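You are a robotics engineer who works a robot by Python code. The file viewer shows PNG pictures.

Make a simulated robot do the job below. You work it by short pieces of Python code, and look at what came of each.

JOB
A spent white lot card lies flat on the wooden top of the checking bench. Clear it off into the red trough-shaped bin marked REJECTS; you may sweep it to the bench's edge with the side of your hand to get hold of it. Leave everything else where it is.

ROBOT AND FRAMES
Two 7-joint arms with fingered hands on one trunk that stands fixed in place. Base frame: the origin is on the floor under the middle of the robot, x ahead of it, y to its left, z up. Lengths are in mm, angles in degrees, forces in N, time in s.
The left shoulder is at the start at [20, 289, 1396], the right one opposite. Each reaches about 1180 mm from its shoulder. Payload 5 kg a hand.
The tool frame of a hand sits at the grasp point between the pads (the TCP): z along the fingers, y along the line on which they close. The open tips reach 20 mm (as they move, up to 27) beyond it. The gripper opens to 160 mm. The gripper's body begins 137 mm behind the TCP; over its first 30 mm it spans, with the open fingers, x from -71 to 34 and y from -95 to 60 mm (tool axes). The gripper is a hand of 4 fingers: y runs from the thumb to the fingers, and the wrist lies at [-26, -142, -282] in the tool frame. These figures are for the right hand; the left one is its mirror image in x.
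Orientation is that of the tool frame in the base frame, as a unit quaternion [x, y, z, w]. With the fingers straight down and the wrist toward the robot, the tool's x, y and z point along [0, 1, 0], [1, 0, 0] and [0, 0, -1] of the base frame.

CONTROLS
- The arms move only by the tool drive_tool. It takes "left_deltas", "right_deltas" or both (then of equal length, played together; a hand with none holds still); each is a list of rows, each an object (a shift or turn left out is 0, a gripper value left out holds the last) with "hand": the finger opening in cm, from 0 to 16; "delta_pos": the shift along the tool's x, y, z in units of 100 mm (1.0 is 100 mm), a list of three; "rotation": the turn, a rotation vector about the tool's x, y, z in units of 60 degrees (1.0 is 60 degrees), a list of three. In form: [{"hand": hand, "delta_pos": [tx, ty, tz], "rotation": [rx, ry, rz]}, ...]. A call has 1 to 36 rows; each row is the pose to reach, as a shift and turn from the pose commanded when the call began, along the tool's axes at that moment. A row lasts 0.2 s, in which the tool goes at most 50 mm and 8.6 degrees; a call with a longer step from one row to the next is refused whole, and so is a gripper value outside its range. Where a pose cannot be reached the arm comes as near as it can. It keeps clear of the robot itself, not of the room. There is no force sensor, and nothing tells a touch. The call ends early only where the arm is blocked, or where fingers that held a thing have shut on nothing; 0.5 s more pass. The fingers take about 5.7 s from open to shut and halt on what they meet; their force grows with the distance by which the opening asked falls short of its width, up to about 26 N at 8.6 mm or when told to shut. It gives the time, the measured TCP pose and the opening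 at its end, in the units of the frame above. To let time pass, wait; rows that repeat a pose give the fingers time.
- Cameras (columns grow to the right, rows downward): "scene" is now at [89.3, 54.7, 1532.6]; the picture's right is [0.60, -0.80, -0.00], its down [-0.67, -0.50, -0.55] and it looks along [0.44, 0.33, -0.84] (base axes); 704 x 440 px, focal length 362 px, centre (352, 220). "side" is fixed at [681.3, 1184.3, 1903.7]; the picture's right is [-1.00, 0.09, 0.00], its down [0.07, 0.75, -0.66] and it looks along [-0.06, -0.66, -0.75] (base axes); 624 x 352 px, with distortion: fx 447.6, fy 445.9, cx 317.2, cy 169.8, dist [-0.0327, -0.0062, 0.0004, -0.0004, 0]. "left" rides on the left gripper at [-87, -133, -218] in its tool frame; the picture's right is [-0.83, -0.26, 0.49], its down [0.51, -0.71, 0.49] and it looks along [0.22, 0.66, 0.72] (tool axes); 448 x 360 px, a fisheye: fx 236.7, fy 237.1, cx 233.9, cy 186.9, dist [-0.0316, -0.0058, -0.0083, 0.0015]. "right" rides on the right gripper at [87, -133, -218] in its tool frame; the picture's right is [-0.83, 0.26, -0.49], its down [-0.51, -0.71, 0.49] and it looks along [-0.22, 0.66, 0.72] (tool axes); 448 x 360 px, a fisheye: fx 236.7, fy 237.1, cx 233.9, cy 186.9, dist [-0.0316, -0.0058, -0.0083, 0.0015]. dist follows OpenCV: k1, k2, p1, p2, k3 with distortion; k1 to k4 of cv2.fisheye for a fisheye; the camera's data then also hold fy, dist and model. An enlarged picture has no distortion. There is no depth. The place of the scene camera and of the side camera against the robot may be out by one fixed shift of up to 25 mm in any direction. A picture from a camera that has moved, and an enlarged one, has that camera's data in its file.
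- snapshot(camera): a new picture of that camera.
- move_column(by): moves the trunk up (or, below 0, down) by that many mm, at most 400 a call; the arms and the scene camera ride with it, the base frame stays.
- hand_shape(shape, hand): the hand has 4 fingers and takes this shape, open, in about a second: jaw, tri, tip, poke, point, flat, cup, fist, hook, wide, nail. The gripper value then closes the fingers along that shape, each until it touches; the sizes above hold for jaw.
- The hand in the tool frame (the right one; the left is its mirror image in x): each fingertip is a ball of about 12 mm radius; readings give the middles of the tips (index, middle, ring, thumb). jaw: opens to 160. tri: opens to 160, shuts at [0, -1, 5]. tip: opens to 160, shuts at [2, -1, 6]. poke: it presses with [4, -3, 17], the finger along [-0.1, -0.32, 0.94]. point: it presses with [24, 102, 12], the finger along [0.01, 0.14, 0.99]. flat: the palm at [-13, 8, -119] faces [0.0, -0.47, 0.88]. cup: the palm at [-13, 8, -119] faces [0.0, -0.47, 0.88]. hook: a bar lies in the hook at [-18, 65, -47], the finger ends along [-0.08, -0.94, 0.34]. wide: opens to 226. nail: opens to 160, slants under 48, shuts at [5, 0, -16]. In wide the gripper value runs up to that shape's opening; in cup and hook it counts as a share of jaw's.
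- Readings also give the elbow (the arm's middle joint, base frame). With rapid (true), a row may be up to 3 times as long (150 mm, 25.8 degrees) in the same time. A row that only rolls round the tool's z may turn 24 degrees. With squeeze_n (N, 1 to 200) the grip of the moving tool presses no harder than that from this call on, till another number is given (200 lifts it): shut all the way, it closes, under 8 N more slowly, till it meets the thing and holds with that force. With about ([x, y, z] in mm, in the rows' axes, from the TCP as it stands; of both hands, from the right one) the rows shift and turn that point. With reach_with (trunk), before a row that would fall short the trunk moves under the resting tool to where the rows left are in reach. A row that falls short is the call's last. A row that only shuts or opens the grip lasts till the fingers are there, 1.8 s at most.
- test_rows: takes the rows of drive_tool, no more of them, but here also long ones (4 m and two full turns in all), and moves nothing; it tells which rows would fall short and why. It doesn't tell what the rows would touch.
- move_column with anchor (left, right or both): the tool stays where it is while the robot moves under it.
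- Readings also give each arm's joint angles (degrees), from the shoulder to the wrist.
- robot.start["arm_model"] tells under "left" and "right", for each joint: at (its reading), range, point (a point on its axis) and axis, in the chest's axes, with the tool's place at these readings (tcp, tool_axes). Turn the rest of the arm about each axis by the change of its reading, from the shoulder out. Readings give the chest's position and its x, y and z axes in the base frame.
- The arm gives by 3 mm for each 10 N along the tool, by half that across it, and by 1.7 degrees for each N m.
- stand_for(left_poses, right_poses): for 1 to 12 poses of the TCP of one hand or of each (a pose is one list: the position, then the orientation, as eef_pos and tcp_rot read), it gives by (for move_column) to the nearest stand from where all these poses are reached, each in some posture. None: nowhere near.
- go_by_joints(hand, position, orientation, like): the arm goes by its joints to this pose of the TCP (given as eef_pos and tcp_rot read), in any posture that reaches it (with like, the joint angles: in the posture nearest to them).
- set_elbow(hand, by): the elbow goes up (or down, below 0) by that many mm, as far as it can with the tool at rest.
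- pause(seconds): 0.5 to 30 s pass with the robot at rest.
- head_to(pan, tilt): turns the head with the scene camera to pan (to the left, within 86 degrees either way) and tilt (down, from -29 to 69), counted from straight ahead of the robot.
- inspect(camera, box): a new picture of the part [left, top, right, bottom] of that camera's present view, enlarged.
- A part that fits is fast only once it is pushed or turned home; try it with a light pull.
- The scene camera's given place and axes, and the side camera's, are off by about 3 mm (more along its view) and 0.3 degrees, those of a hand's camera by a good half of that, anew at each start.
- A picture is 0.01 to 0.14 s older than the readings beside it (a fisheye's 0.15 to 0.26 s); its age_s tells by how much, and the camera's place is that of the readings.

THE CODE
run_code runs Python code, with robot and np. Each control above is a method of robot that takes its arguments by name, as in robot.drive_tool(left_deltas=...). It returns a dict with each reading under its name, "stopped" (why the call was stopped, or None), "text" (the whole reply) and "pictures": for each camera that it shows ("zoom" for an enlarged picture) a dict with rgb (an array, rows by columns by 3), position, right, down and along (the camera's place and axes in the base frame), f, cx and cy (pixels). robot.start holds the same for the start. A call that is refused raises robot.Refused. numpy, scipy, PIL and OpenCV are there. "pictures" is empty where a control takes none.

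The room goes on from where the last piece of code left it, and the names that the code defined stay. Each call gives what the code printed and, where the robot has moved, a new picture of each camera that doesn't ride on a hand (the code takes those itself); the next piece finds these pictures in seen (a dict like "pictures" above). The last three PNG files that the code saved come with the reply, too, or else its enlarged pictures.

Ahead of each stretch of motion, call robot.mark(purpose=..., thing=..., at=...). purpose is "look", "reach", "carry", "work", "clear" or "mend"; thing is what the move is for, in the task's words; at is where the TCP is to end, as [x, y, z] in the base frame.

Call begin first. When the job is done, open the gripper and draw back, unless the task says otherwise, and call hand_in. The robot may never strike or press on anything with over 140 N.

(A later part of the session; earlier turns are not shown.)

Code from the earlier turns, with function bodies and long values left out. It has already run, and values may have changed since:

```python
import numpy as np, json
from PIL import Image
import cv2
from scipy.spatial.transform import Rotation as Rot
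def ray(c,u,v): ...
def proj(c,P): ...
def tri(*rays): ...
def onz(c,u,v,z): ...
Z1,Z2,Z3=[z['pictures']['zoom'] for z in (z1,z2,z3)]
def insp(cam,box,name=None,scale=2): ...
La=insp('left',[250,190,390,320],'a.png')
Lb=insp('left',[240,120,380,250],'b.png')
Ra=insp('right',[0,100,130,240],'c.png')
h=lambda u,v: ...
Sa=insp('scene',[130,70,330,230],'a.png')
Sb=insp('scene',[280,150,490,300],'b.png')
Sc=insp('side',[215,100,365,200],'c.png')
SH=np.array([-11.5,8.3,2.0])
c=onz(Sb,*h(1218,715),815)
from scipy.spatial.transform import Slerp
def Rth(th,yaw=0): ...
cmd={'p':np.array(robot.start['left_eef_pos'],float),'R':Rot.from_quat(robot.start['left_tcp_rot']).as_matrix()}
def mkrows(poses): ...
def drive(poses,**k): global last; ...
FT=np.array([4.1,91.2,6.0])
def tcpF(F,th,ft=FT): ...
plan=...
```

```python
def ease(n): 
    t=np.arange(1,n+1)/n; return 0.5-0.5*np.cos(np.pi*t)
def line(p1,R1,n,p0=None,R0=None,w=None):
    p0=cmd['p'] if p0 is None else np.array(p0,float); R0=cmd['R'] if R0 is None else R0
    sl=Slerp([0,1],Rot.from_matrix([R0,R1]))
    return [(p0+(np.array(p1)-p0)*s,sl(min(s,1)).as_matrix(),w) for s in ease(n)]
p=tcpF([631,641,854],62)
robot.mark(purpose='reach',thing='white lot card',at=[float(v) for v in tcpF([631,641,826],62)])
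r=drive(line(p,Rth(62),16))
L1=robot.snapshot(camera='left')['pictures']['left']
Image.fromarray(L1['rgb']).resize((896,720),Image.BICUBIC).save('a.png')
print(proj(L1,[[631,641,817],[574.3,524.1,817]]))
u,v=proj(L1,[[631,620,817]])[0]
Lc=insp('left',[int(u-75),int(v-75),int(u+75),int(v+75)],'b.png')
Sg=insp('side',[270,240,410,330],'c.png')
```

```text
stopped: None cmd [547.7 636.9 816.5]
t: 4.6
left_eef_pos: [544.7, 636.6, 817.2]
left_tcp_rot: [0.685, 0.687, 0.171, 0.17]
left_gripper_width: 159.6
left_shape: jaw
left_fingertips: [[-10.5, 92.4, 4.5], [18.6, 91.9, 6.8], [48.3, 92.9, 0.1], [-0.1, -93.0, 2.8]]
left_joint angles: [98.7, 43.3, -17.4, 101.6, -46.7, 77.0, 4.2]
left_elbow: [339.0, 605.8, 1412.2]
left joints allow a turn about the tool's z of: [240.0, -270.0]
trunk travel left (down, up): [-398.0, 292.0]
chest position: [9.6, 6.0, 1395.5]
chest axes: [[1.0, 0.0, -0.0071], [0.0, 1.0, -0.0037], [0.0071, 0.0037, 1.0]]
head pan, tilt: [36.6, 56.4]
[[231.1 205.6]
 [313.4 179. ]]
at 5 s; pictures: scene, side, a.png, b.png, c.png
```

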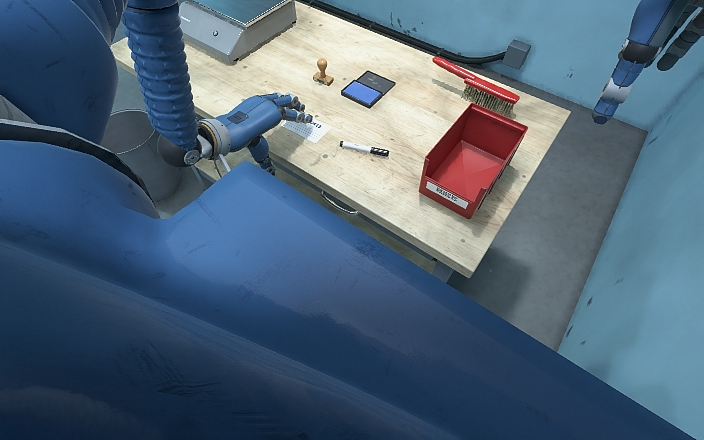

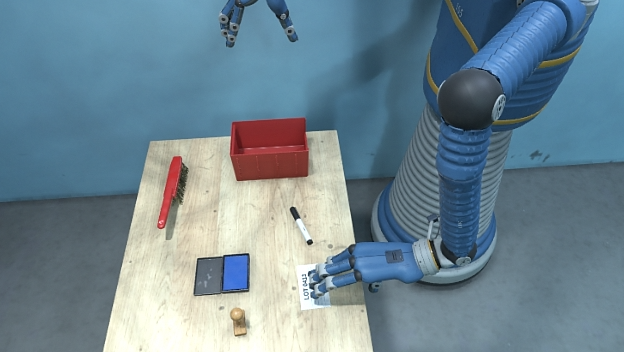

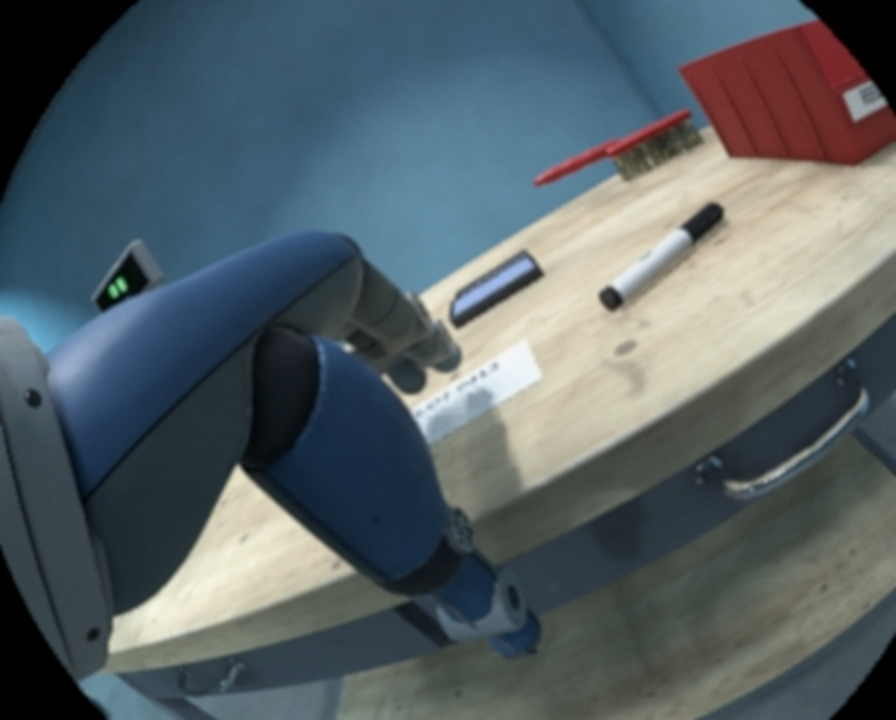

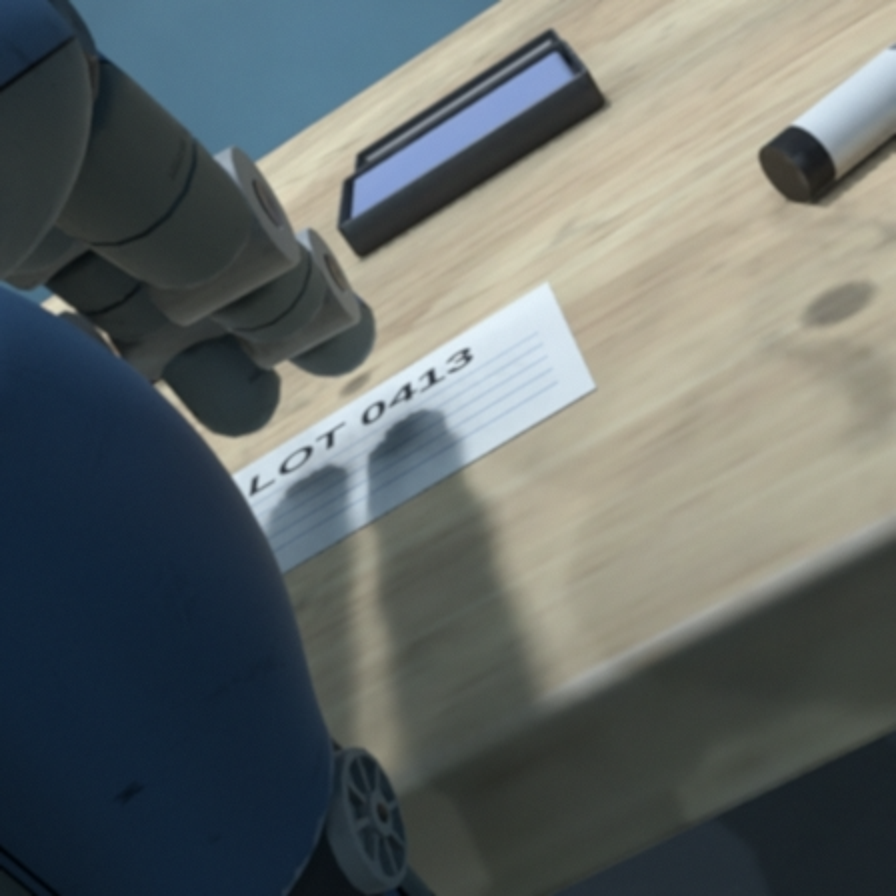

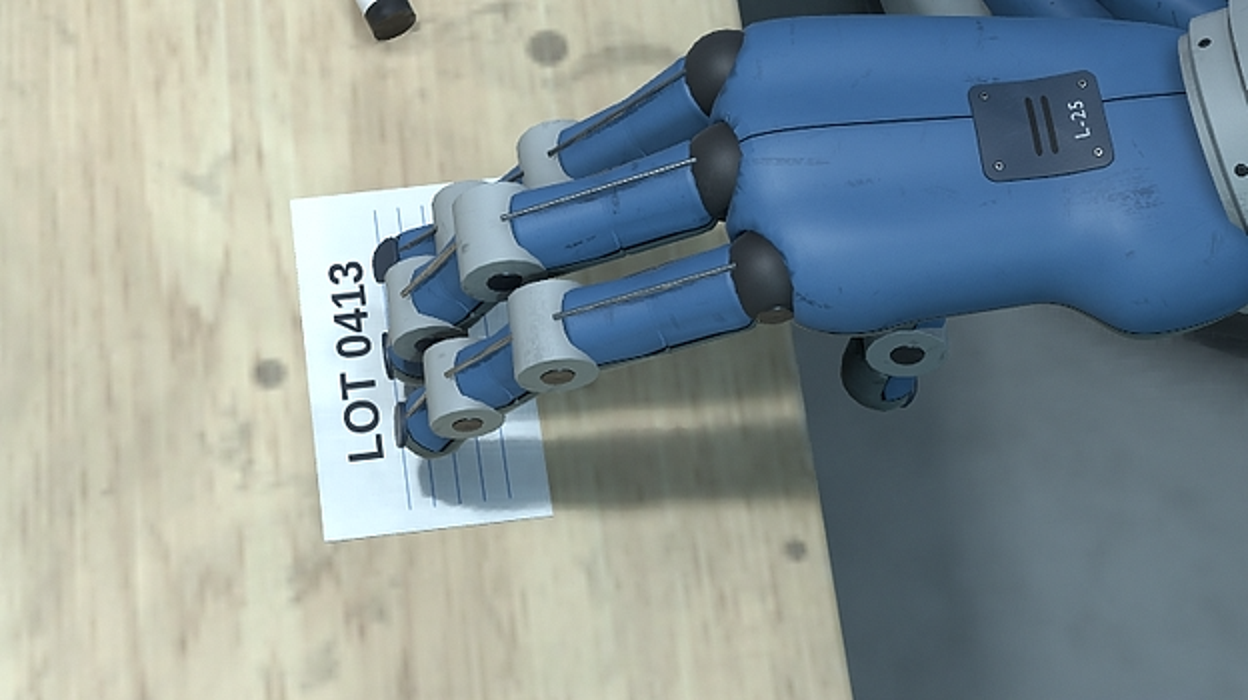

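```python
for a,b in [((258,279),(548,282)),((323,392),(596,386)),((157,309),(356,384)),((431,388),(839,303))]:
    print(tri(ray(La,*h(*a)),ray(Lc,*h(*b))))
print('edge',[onz(Lc,*h(*p),816) for p in [(560,700),(880,535)]])
def tips(r):
    R=Rot.from_quat(r['left_tcp_rot']).as_matrix()
    return np.array(r['left_eef_pos'])+np.array(r['left_fingertips'])@R.T
T=tips(last);print(T)
print(proj(Lc,T)*2, [2*Lc['f']*12/((t-Lc['position'])@Lc['along']) for t in T])
print(proj(Sg,T-SH)*2)
print(robot.test_rows(left_deltas=[{'delta_pos':[0,0,0]}])['text'])
print(Lc['position'])
```

```text
(array([666.1, 577.1, 826.3]), [np.float64(0.29520007861003084), np.float64(0.29520007860994674)])
(array([591.7, 574.9, 825.9]), [np.float64(0.7366274873729567), np.float64(0.7366274873731408)])
(array([678.2, 642.3, 825.7]), [np.float64(0.09158172763727189), np.float64(0.09158172763728079)])
(array([570.5, 522.9, 824.7]), [np.float64(0.9044244382930965), np.float64(0.9044244382931163)])
edge [array([508.8, 600.9, 816. ]), array([508.4, 540.5, 816. ])]
[[628.5 626.3 856.5]
 [629.  655.4 854.2]
 [626.7 685.1 860.6]
 [463.8 636.3 771.2]]
[[ 335.1  338.8]
 [ 247.3  402.3]
 [ 139.7  444.3]
 [ 545.1 1169.3]] [np.float64(47.42267436755114), np.float64(46.3366790731952), np.float64(46.02610245971375), np.float64(75.3285843555831)]
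[[421.7 256.8]
 [427.3 338.9]
 [442.1 412.5]
 [884.5 361.9]]
every row is in reach
left fingertips at the last pose, as now bent (base frame): [[630.0, 625.0, 856.0], [630.0, 655.0, 856.0], [628.0, 684.0, 861.0], [466.0, 636.0, 771.0]]
[325.7 548.2 949.6]
at 5 s; pictures: scene, side
```

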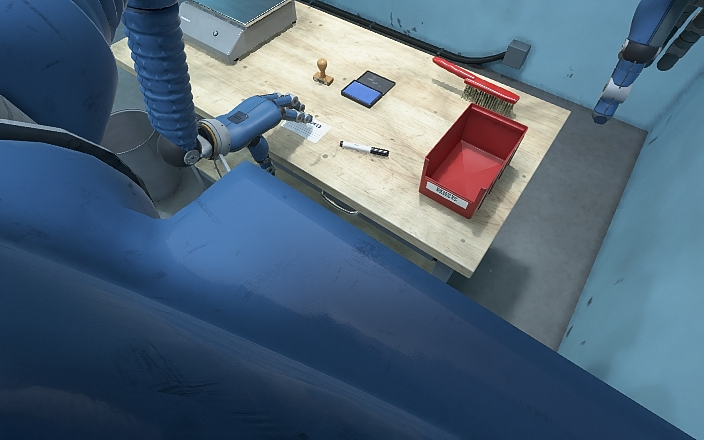

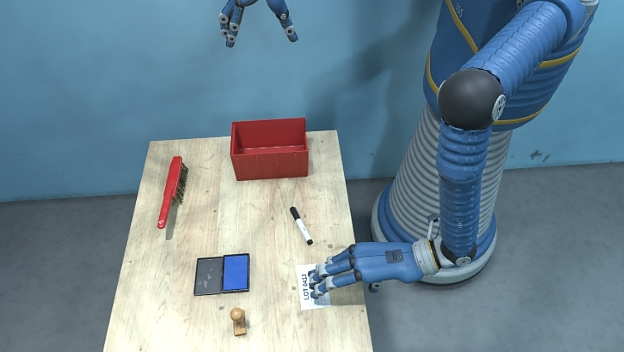

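```python
Sh=insp('scene',[250,82,366,155],'a.png')
Si=insp('side',[280,255,384,314],'b.png')
u,v=proj(L1,[[631,625,840]])[0]
Ld=insp('left',[int(u-37),int(v-37),int(u+37),int(v+37)],'c.png')
print(Sh['position'],Sh['along']*100)
```

```text
[  88.8   56.1 1532.9] [ 43.8  32.7 -83.7]
at 5 s; pictures: a.png, b.png, c.png
```

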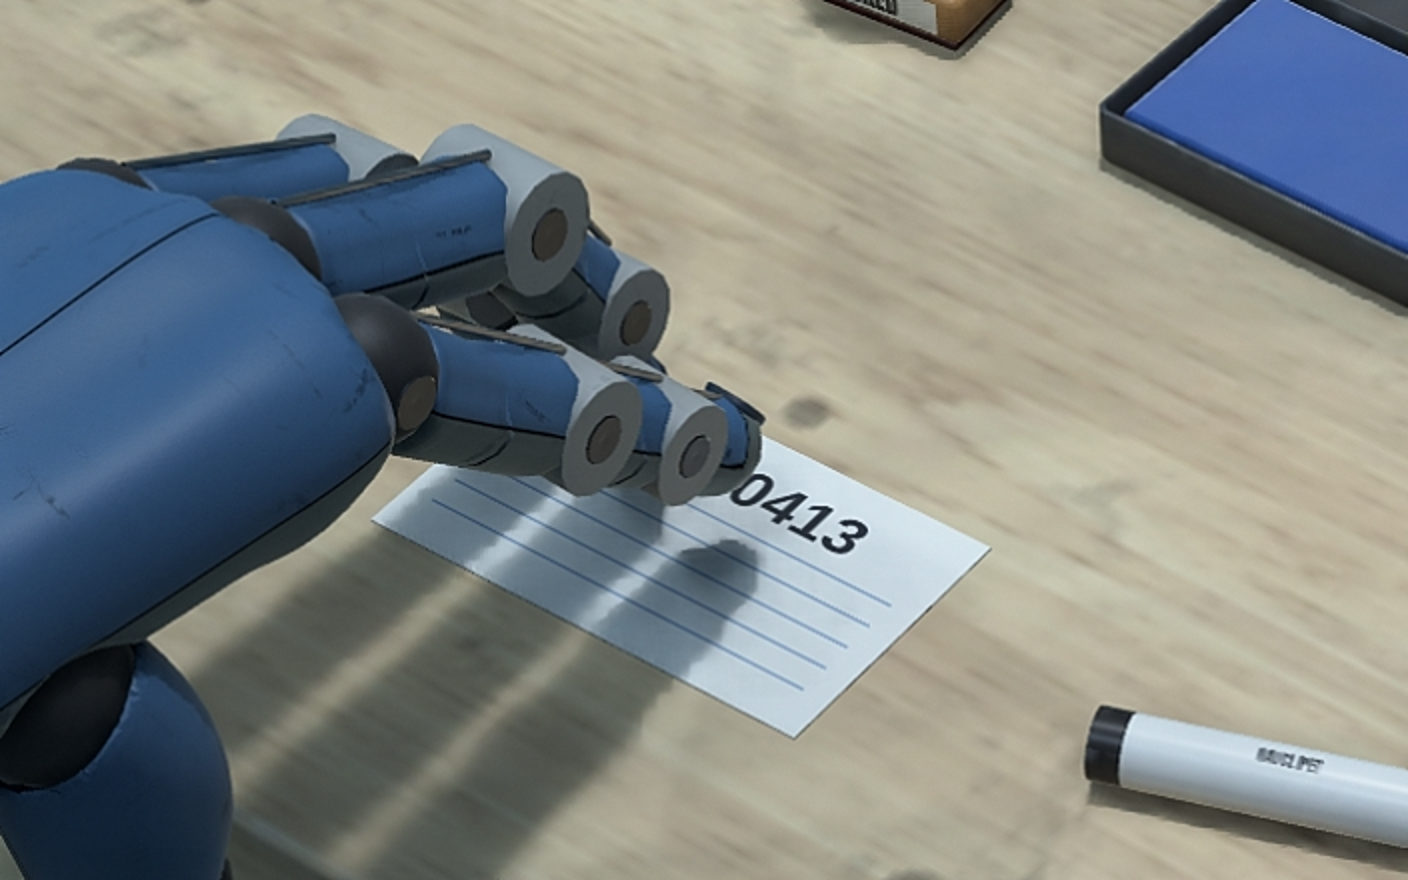

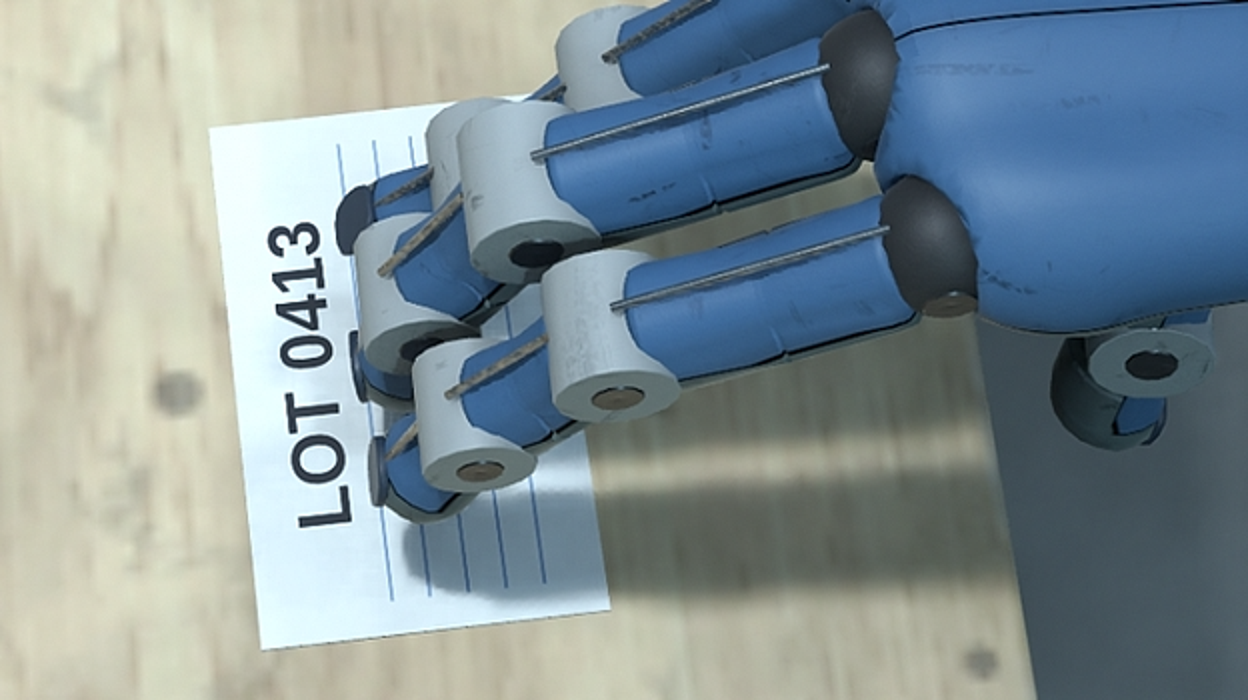

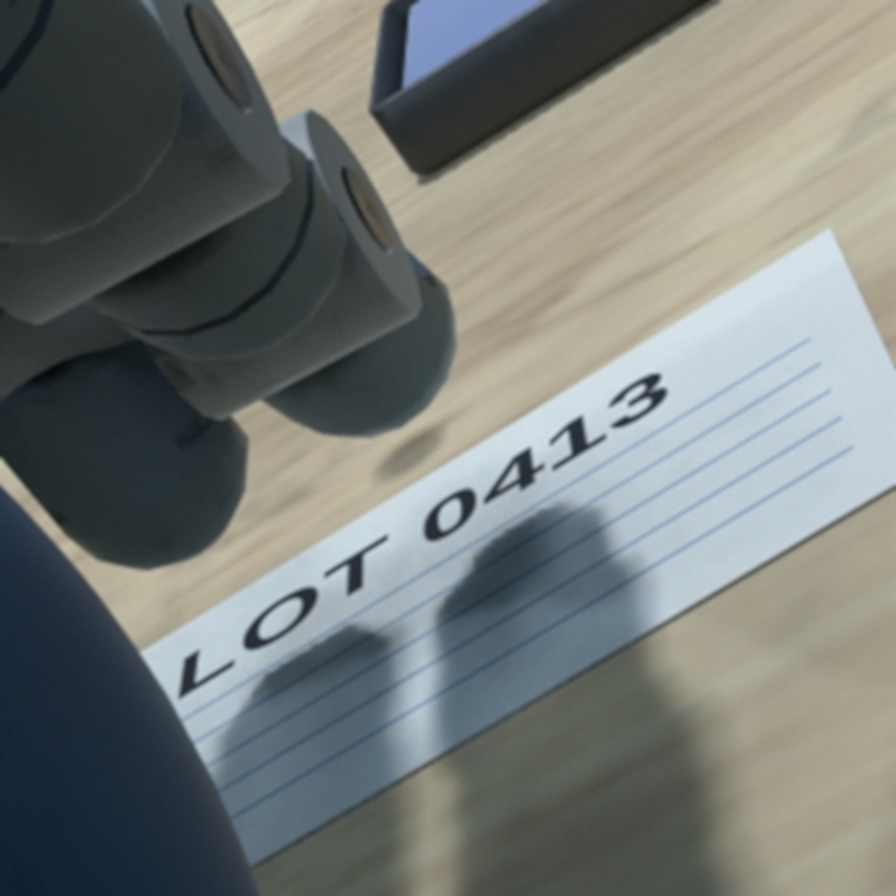

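```python
Tn=np.array([[629.3,625.7,856.2],[629.5,655.2,855.1],[627.4,684.6,860.8],[465,636.2,771.1]])
def shifted(r,t): return (t-r[0],r[1])
s,res=tri(shifted(ray(Sh,*h(716,451)),Tn[0]),shifted(ray(Si,*h(430,470)),Tn[2]),shifted(ray(Si,*h(1113,399)),Tn[3]))
print(s,res)
for a,b in [((991,548),(209,128)),((794,738),None),((371,520),(610,609)),((808,411),(179,392))]:
    if b: 
        p_,e=tri(ray(Sh,*h(*a)),ray(Si,*h(*b))); print(p_,p_+s,e)
# hand camera, offset-corrected by the fingertips
for t,px in [(Tn[0],(354,336)),(Tn[1],(147,468))]:
    o,d=ray(Ld,*h(*px)); print('off',(t-o)-((t-o)@d)*d)
```

```text
[-12.7   7.1   8.8] [np.float64(1.443211684236821), np.float64(0.578744197039285), np.float64(2.0039554393991392)]
[682.9 570.5 815. ] [670.1 577.6 823.9] [np.float64(0.27395455713402334), np.float64(0.27395455713383643)]
[602.9 694.9 814.6] [590.2 702.  823.4] [np.float64(0.09404028191413887), np.float64(0.09404028191373957)]
[693.6 635.8 814.9] [680.9 642.9 823.7] [np.float64(0.011966537145288083), np.float64(0.011966537145428327)]
off [-0.5 -1.  -2.5]
off [-0.4 -1.4 -3.2]
at 5 s; pictures: none, as the robot has not moved
```

```python
SH=np.array([-12.7,7.1,8.6]); ZT=823.5
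p=cmd['p']+[0,0,-23]
robot.mark(purpose='reach',thing='white lot card',at=[float(v) for v in p])
r=drive(line(p,Rth(62),5))
print(tips(r))
u,v=proj(robot.snapshot(camera='left')['pictures']['left'],[[631,630,832]])[0]
Le=insp('left',[int(u-37),int(v-37),int(u+37),int(v+37)],'c.png')
```

```text
stopped: None cmd [547.7 636.9 793.5]
t: 6.1
left_eef_pos: [547.3, 636.2, 795.4]
left_tcp_rot: [0.685, 0.687, 0.171, 0.171]
left_gripper_width: 160.0
left_shape: jaw
left_fingertips: [[-10.5, 92.4, 4.5], [18.6, 91.9, 6.8], [48.3, 92.9, 0.1], [-0.1, -93.0, 2.8]]
left_joint angles: [94.5, 43.4, -14.4, 98.6, -46.1, 77.1, 4.3]
left_elbow: [339.6, 602.9, 1388.7]
left joints allow a turn about the tool's z of: [240.0, -270.0]
trunk travel left (down, up): [-398.0, 292.0]
chest position: [9.6, 6.1, 1395.5]
chest axes: [[1.0, 0.0, -0.0071], [0.0, 1.0, -0.0037], [0.0071, 0.0037, 1.0]]
head pan, tilt: [36.6, 56.4]
[[631.  626.  834.8]
 [631.6 655.1 832.5]
 [629.2 684.8 838.9]
 [466.5 635.8 749.3]]
at 6 s; pictures: scene, side, c.png
```

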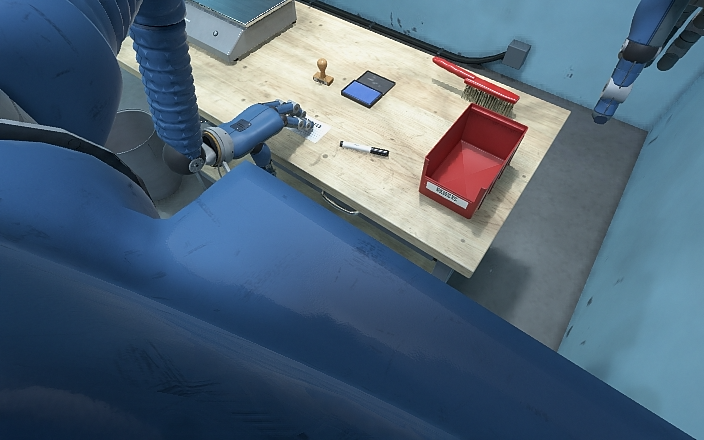

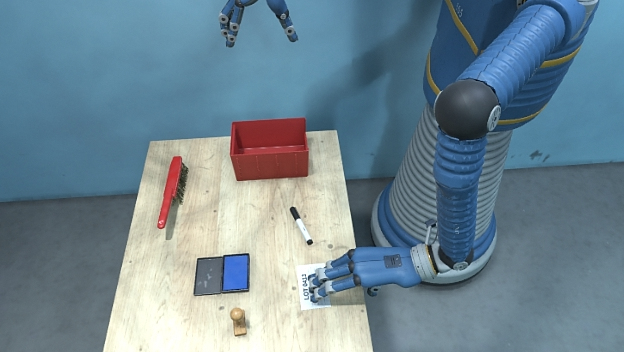

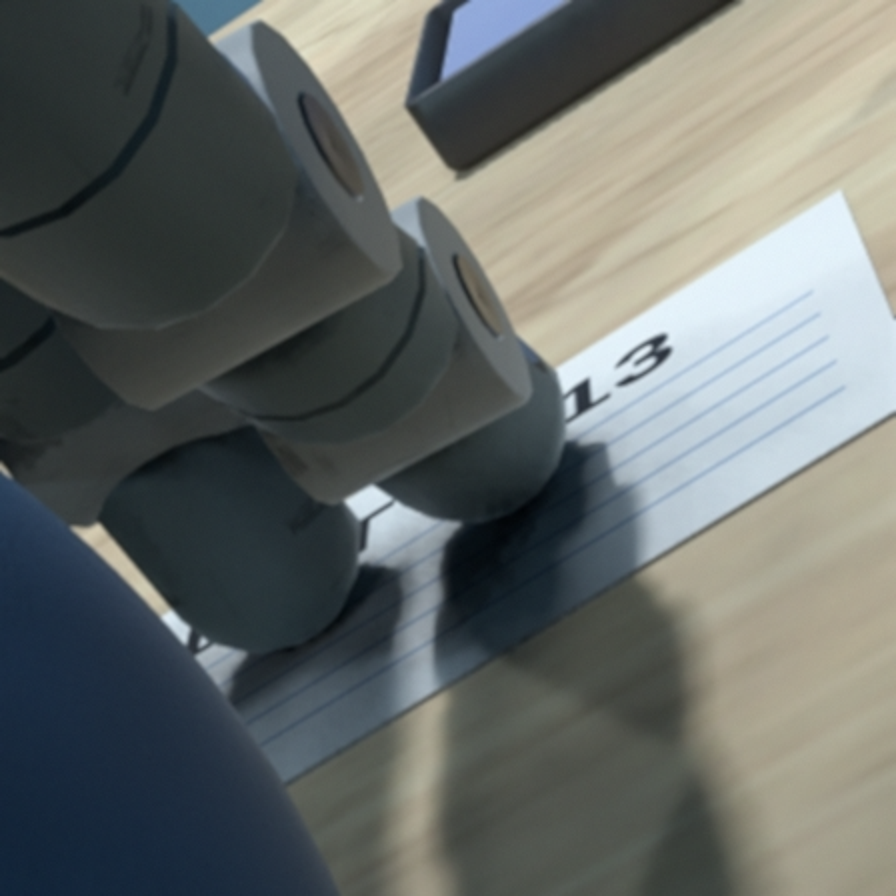

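```python
p0=cmd['p']+[0,0,-1.5]
p=p0+[-120,0,0]
robot.mark(purpose='work',thing='white lot card',at=[float(v) for v in p])
r=drive(line(p,Rth(62),14,p0=p0))
print(tips(r))
u,v=proj(robot.snapshot(camera='left')['pictures']['left'],[[500,620,824]])[0]
Lf=insp('left',[int(u-55),int(v-55),int(u+55),int(v+55)],'c.png')
Sj=insp('side',[315,250,419,309],'b.png')
Sk=insp('scene',[220,105,336,178],'a.png')
```

```text
stopped: None cmd [427.7 636.9 792. ]
t: 9.2
left_eef_pos: [426.6, 635.1, 793.7]
left_tcp_rot: [0.686, 0.686, 0.172, 0.172]
left_gripper_width: 159.8
left_shape: jaw
left_fingertips: [[-10.5, 92.4, 4.5], [18.6, 91.9, 6.8], [48.3, 92.9, 0.1], [-0.1, -93.0, 2.8]]
left_joint angles: [91.0, 49.1, -18.5, 105.9, -51.5, 88.6, -0.6]
left_elbow: [305.4, 635.0, 1366.4]
left joints allow a turn about the tool's z of: [230.0, -270.0]
trunk travel left (down, up): [-398.0, 292.0]
chest position: [9.1, 5.7, 1395.4]
chest axes: [[1.0, 0.0, -0.0066], [0.0, 1.0, -0.0039], [0.0066, 0.0039, 1.0]]
head pan, tilt: [36.6, 56.4]
[[510.2 624.6 833.3]
 [510.8 653.7 831.1]
 [508.6 683.4 837.4]
 [345.9 635.  747.4]]
at 9 s; pictures: scene, side, c.png, b.png, a.png
```

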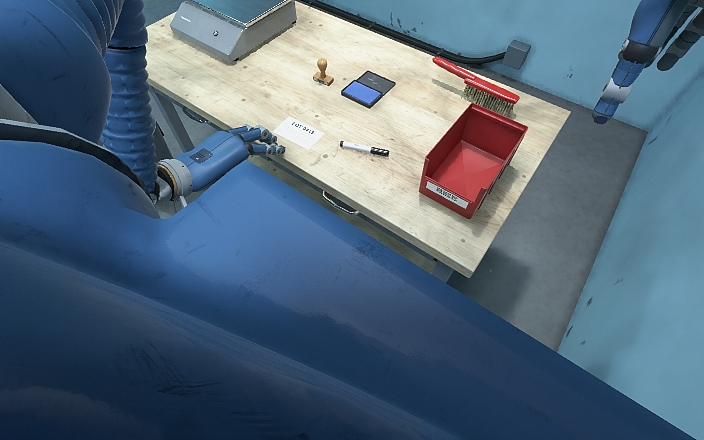

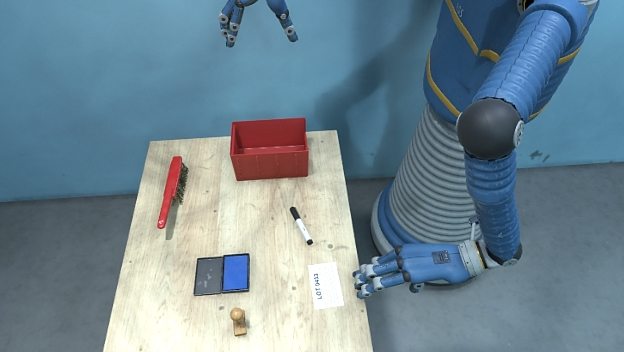

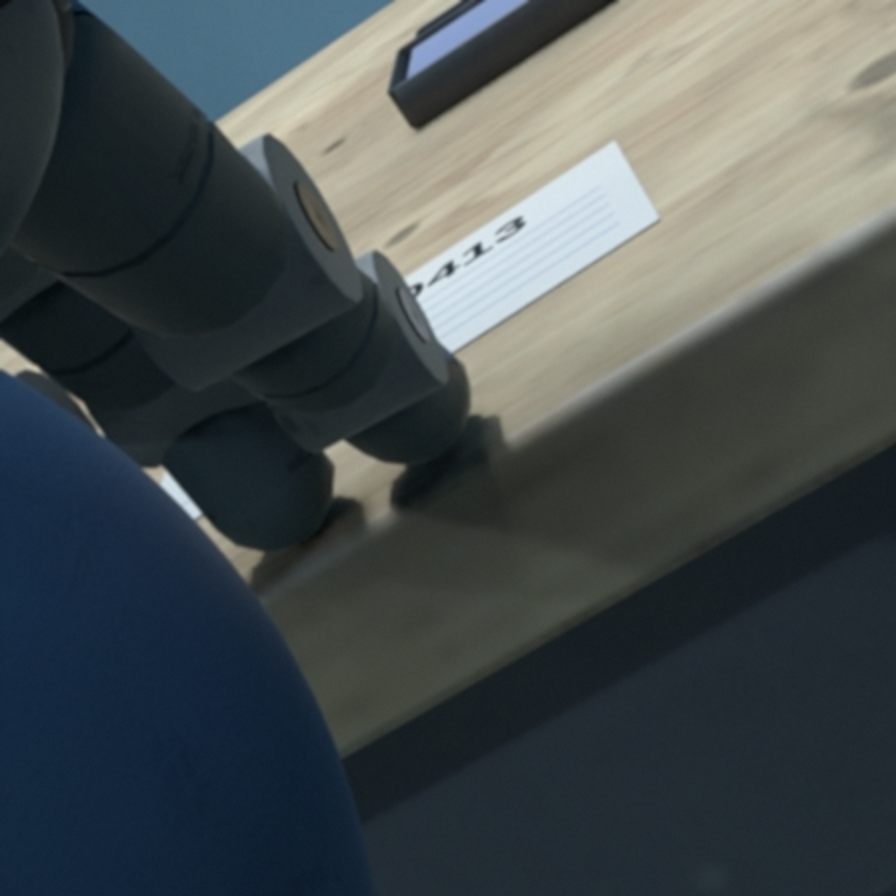

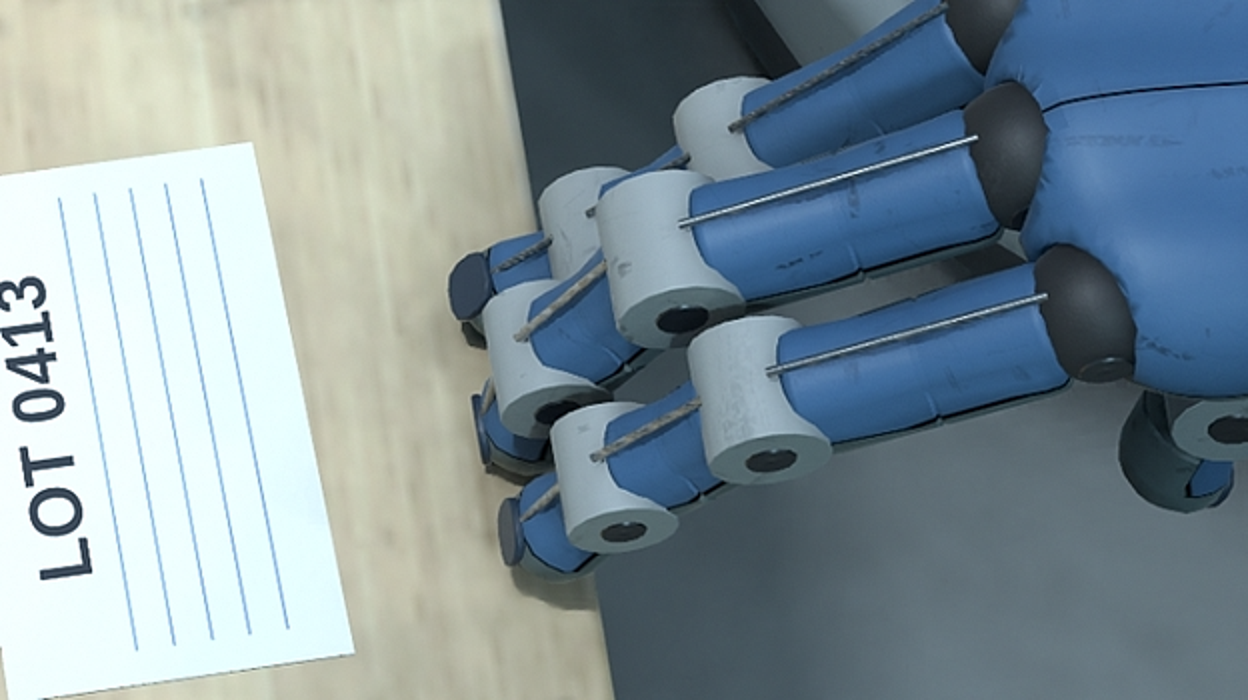

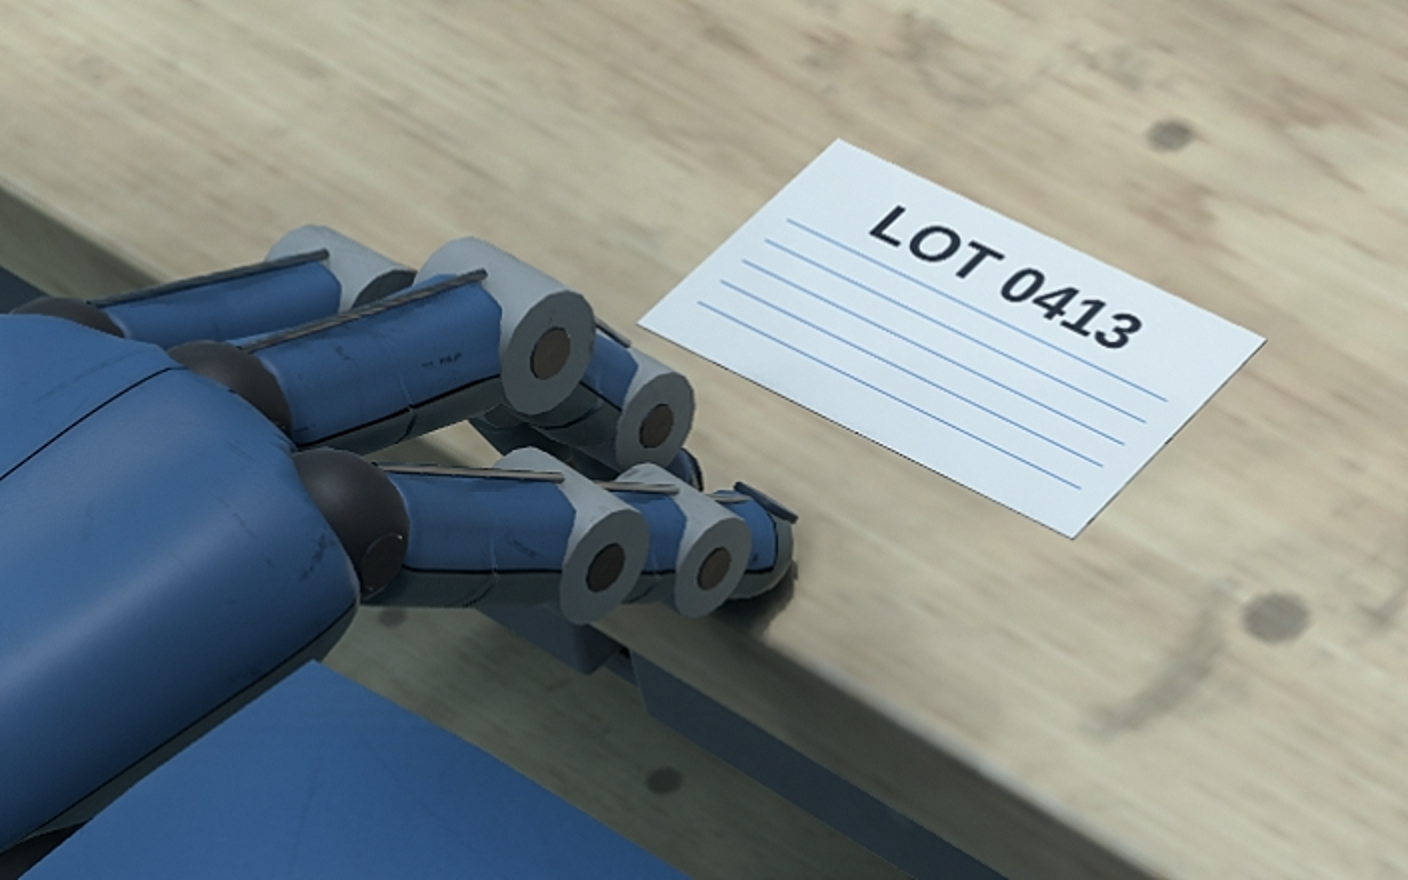

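```python
C=np.array([onz(Sk,*h(*p_),814.9)+SH for p_ in [(838,138),(1266,340),(1073,539),(638,323)]]);print(C,C.mean(0))
def warp(src,dst):
    s=dst['f']/src['f']
    M=np.array([[s,0,dst['cx']-s*src['cx']],[0,s,dst['cy']-s*src['cy']]])
    return cv2.warpAffine(src['rgb'],M,dst['rgb'].shape[1::-1],flags=cv2.INTER_CUBIC)
ims=[Ld['rgb'],warp(Le,Ld),warp(Lf,Ld)]
e=cv2.Canny(cv2.GaussianBlur(ims[0],(3,3),0),15,40)
out=[]
for im in ims[1:]:
    o=im.copy();o[e>0]=[255,0,0];out.append(o[:320,:280])
Image.fromarray(np.hstack(out)).resize((1400,800),Image.NEAREST).save('a.png')
# card corners by hand camera vs fixed cameras
for cam,px,P in [(Lf,(615,141),C[1]),(Lf,(660,217),C[2]),(Le,(841,191),[670.1,577.6,0]),(Ld,(832,228),[670.1,577.6,0])]:
    o,d=ray(cam,*h(*px)); print(o+d*(P[0]-o[0])/d[0],P)
print(robot.test_rows(left_deltas=[{'delta_pos':[0,0,0]}])['text'])
```

```text
[[631.7 706.7 823.5]
 [639.6 580.  823.5]
 [564.3 574.9 823.5]
 [556.4 701.4 823.5]] [598.  640.7 823.5]
[639.6 579.2 822.1] [639.6 580.  823.5]
[564.3 574.2 821.9] [564.3 574.9 823.5]
[670.1 578.9 823.1] [670.1, 577.6, 0]
[670.1 577.  825. ] [670.1, 577.6, 0]
every row is in reach
left fingertips at the last pose, as now bent (base frame): [[510.0, 625.0, 832.0], [510.0, 655.0, 831.0], [508.0, 684.0, 837.0], [346.0, 636.0, 747.0]]
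at 9 s; pictures: scene, side, a.png
```

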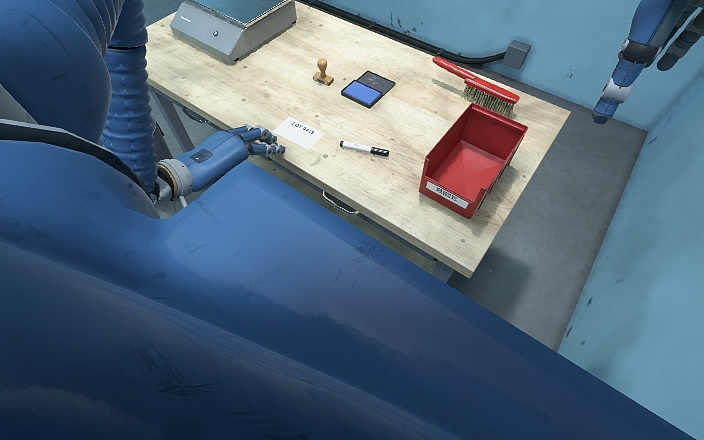

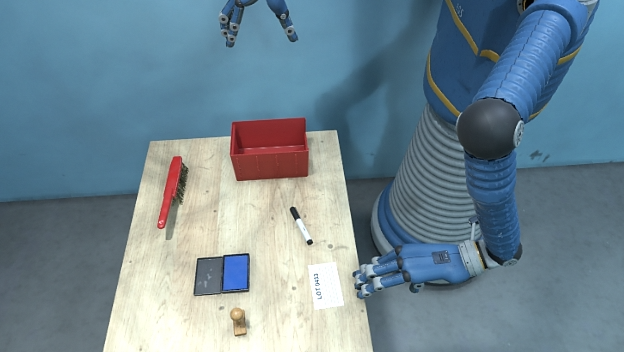

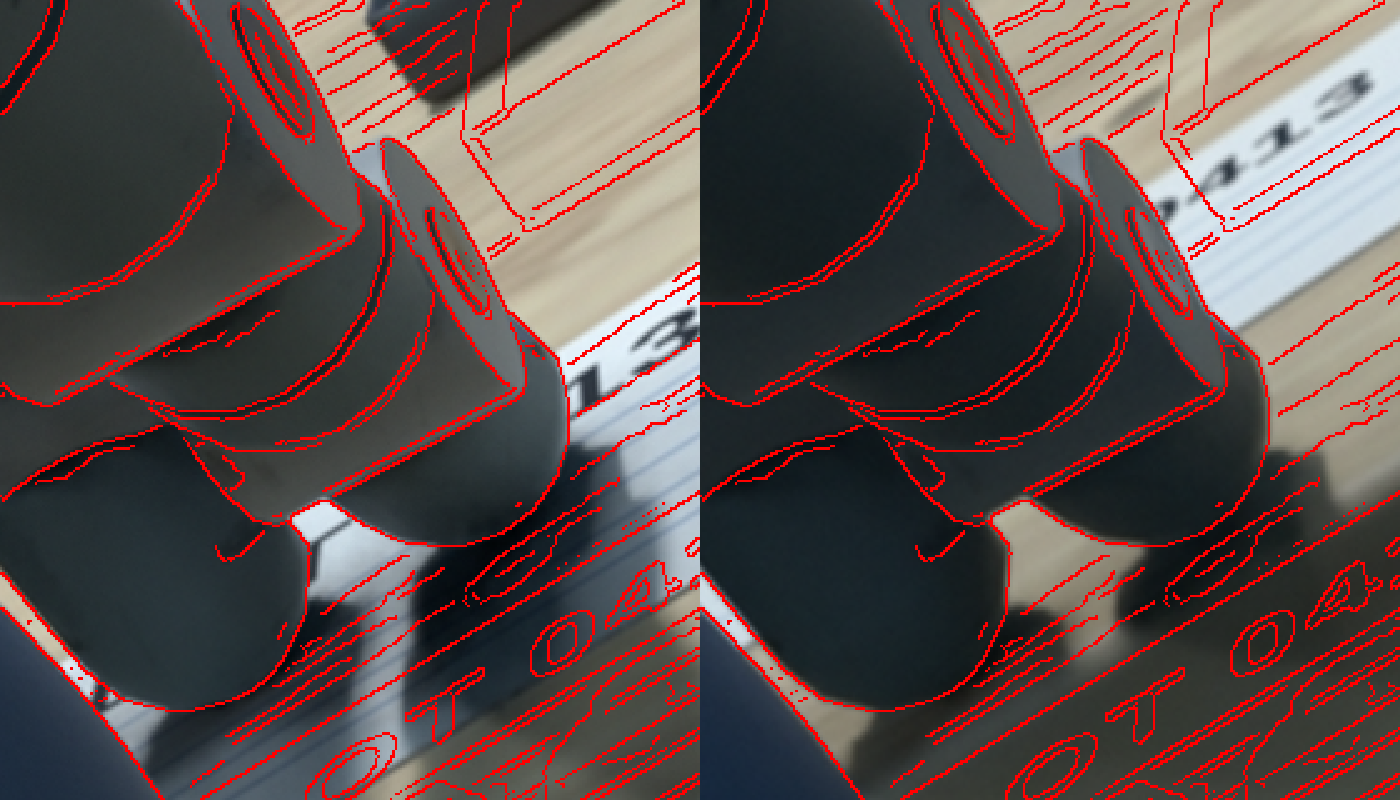

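```python
Tn2=np.array([[510.1,624.8,832.6],[510.4,654.3,831.1],[508.3,683.7,837.2],[346,635.5,747.2]])
s,res=tri(shifted(ray(Sk,*h(746,551)),Tn2[0]),shifted(ray(Sj,*h(561,529)),Tn2[2]),shifted(ray(Sj,*h(1180,461)),Tn2[3]))
print(s,res,814.9+s[2])
for t,px in [(Tn2[0],None),(Tn2[1],None)]: print(proj(Lf,t)*2, 2*Lf['f']*12/((t-Lf['position'])@Lf['along']))
u,v=proj(robot.snapshot(camera='left')['pictures']['left'],[[510,640,826]])[0]
Lg=insp('left',[int(u-25),int(v-25),int(u+25),int(v+25)])
im=(255*(Lg['rgb']/255.)**0.55).astype(np.uint8)
Image.fromarray(im).resize((1120,1120),Image.BICUBIC).save('a.png')
print('edge',[onz(Sj,*h(*p_),814.5)+SH for p_ in [(499,0),(531,200),(615,698)]])
```

```text
[-12.9   6.8   8.3] [np.float64(1.896474781247081), np.float64(0.1815315389303703), np.float64(2.063422545318559)] 823.215241848057
[[410.  404.4]] 67.77695177932397
[[280.3 493.9]] 66.308150065473
edge [array([500.4, 541.6, 823.1]), array([500.8, 595.3, 823.1]), array([500.8, 716.9, 823.1])]
at 9 s; pictures: a.png
```

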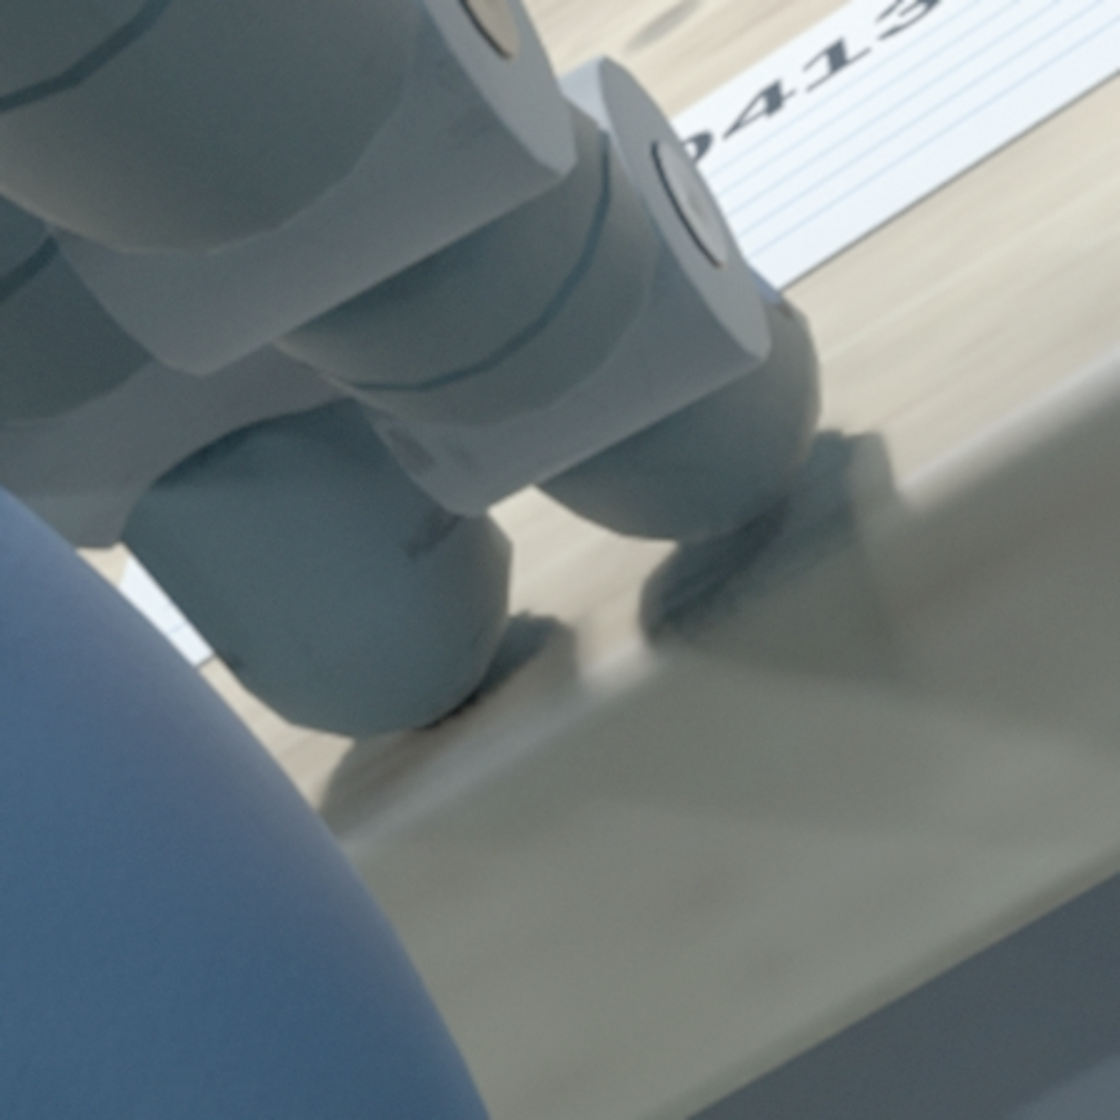

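```python
ZT=819.3
FT=np.array([4.05,92.15,5.65])
F0=cmd['p']+cmd['R']@FT
R1=Rot.from_euler('x',4,degrees=True).as_matrix()@Rth(62)
F1=F0+[89,1,-3.7]
n=11
sl=Slerp([0,1],Rot.from_matrix([cmd['R'],R1]))
poses=[]
for t in ease(n):
    s=0.5-0.5*np.cos(np.pi*t)
    R=sl(min(1,s)).as_matrix(); F=F0+(F1-F0)*s+[0,0,20*np.sin(np.pi*t)]
    poses.append((F-R@FT,R,None))
robot.mark(purpose='mend',thing='white lot card',at=[float(v) for v in poses[-1][0]])
r=drive(poses)
print(tips(r))
print(robot.test_rows(left_deltas=[{'delta_pos':[0,0,0]}])['text'])
def look(P,half,name,g=0.7):
    u,v=proj(robot.snapshot(camera='left')['pictures']['left'],[P])[0]
    z=insp('left',[max(0,int(u-half)),max(0,int(v-half)),min(448,int(u+half)),min(360,int(v+half))])
    Image.fromarray((255*(z['rgb']/255.)**g).astype(np.uint8)).resize((896,896),Image.BICUBIC).save(name)
    return z
Lh=look([599,635,826],35,'a.png')
```

```text
stopped: None cmd [516.7 640.6 788.1]
t: 11.9
left_eef_pos: [516.0, 639.4, 792.1]
left_tcp_rot: [0.692, 0.678, 0.196, 0.152]
left_gripper_width: 159.9
left_shape: jaw
left_fingertips: [[-10.9, 93.4, 4.6], [18.3, 93.3, 6.0], [48.3, 92.9, 0.1], [-0.1, -93.0, 2.8]]
left_joint angles: [93.0, 43.8, -15.3, 101.3, -44.6, 81.5, -1.0]
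left_elbow: [337.0, 603.5, 1378.5]
left joints allow a turn about the tool's z of: [230.0, -280.0]
trunk travel left (down, up): [-398.0, 292.0]
chest position: [9.4, 5.3, 1395.4]
chest axes: [[1.0, 0.0, -0.0068], [0.0, 1.0, -0.0036], [0.0068, 0.0036, 1.0]]
head pan, tilt: [36.6, 56.4]
[[600.2 625.6 831.8]
 [600.9 654.8 832.5]
 [597.9 684.4 839.4]
 [435.6 642.7 745.4]]
every row is in reach
left fingertips at the last pose, as now bent (base frame): [[600.0, 626.0, 828.0], [600.0, 656.0, 829.0], [597.0, 685.0, 836.0], [435.0, 643.0, 743.0]]
at 12 s; pictures: scene, side, a.png
```

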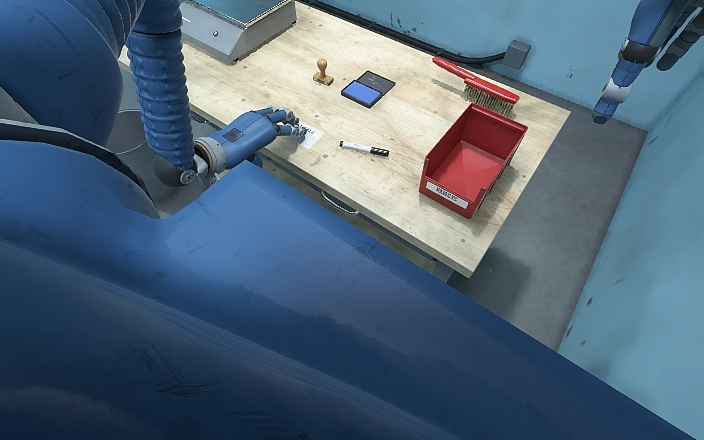

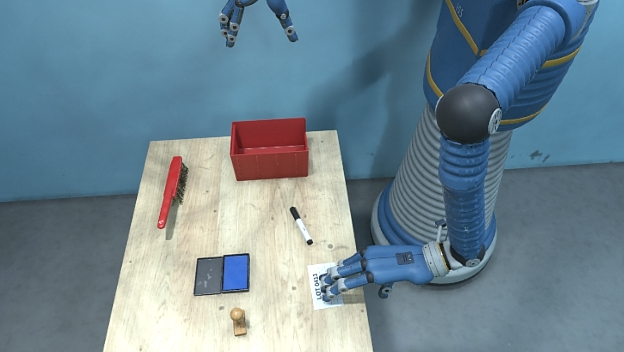

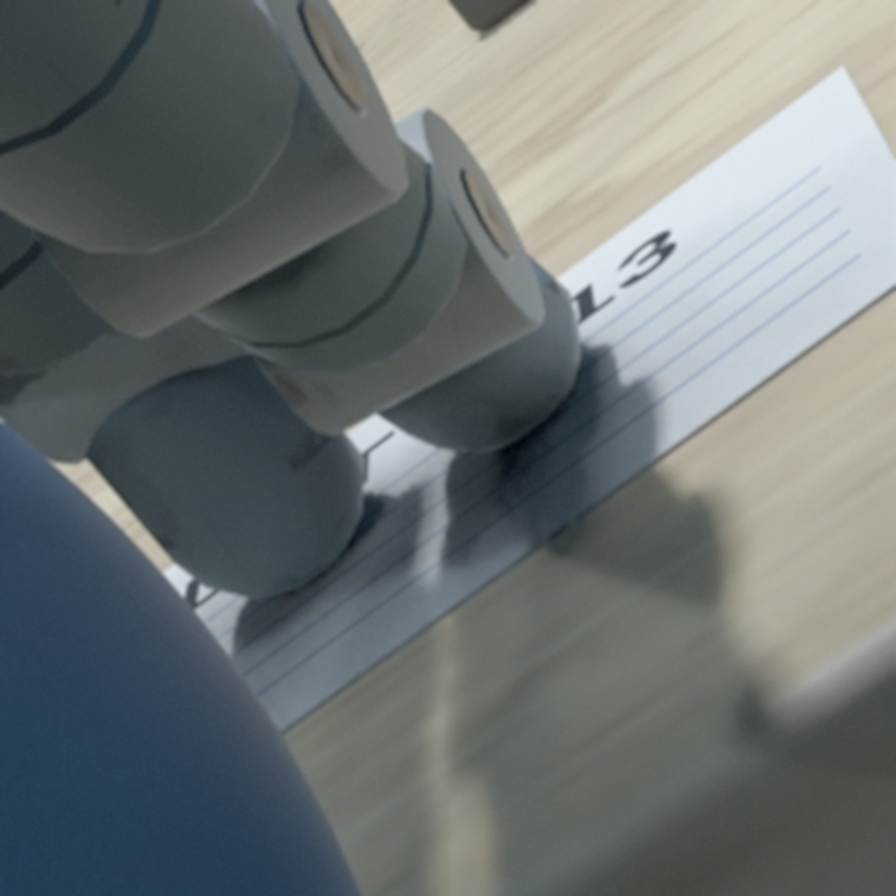

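```python
ZT=820.
p=cmd['p']+[-88,0,0]
robot.mark(purpose='work',thing='white lot card',at=[float(v) for v in p])
r=drive(line(p,cmd['R'],12))
print(tips(r))
Li=look([495,620,820],65,'c.png')
Sl=insp('side',[315,250,419,315],'b.png')
Sm=insp('scene',[220,115,336,188],'a.png')
```

```text
stopped: None cmd [428.7 640.6 788.1]
t: 14.9
left_eef_pos: [428.6, 639.3, 791.9]
left_tcp_rot: [0.691, 0.679, 0.197, 0.151]
left_gripper_width: 157.5
left_shape: jaw
left_fingertips: [[-9.9, 93.3, 3.8], [18.3, 93.3, 6.0], [48.3, 92.9, 0.1], [-0.1, -93.0, 2.8]]
left_joint angles: [89.7, 48.0, -17.8, 106.3, -48.7, 90.3, -4.4]
left_elbow: [309.0, 628.7, 1362.0]
left joints allow a turn about the tool's z of: [230.0, -270.0]
trunk travel left (down, up): [-398.0, 292.0]
chest position: [8.9, 5.3, 1395.4]
chest axes: [[1.0, 0.0, -0.0064], [0.0, 1.0, -0.0036], [0.0064, 0.0036, 1.0]]
head pan, tilt: [36.6, 56.4]
[[512.4 626.6 832.3]
 [513.5 654.9 832.3]
 [510.3 684.5 839.3]
 [348.2 642.4 745.2]]
at 15 s; pictures: scene, side, c.png, b.png, a.png
```

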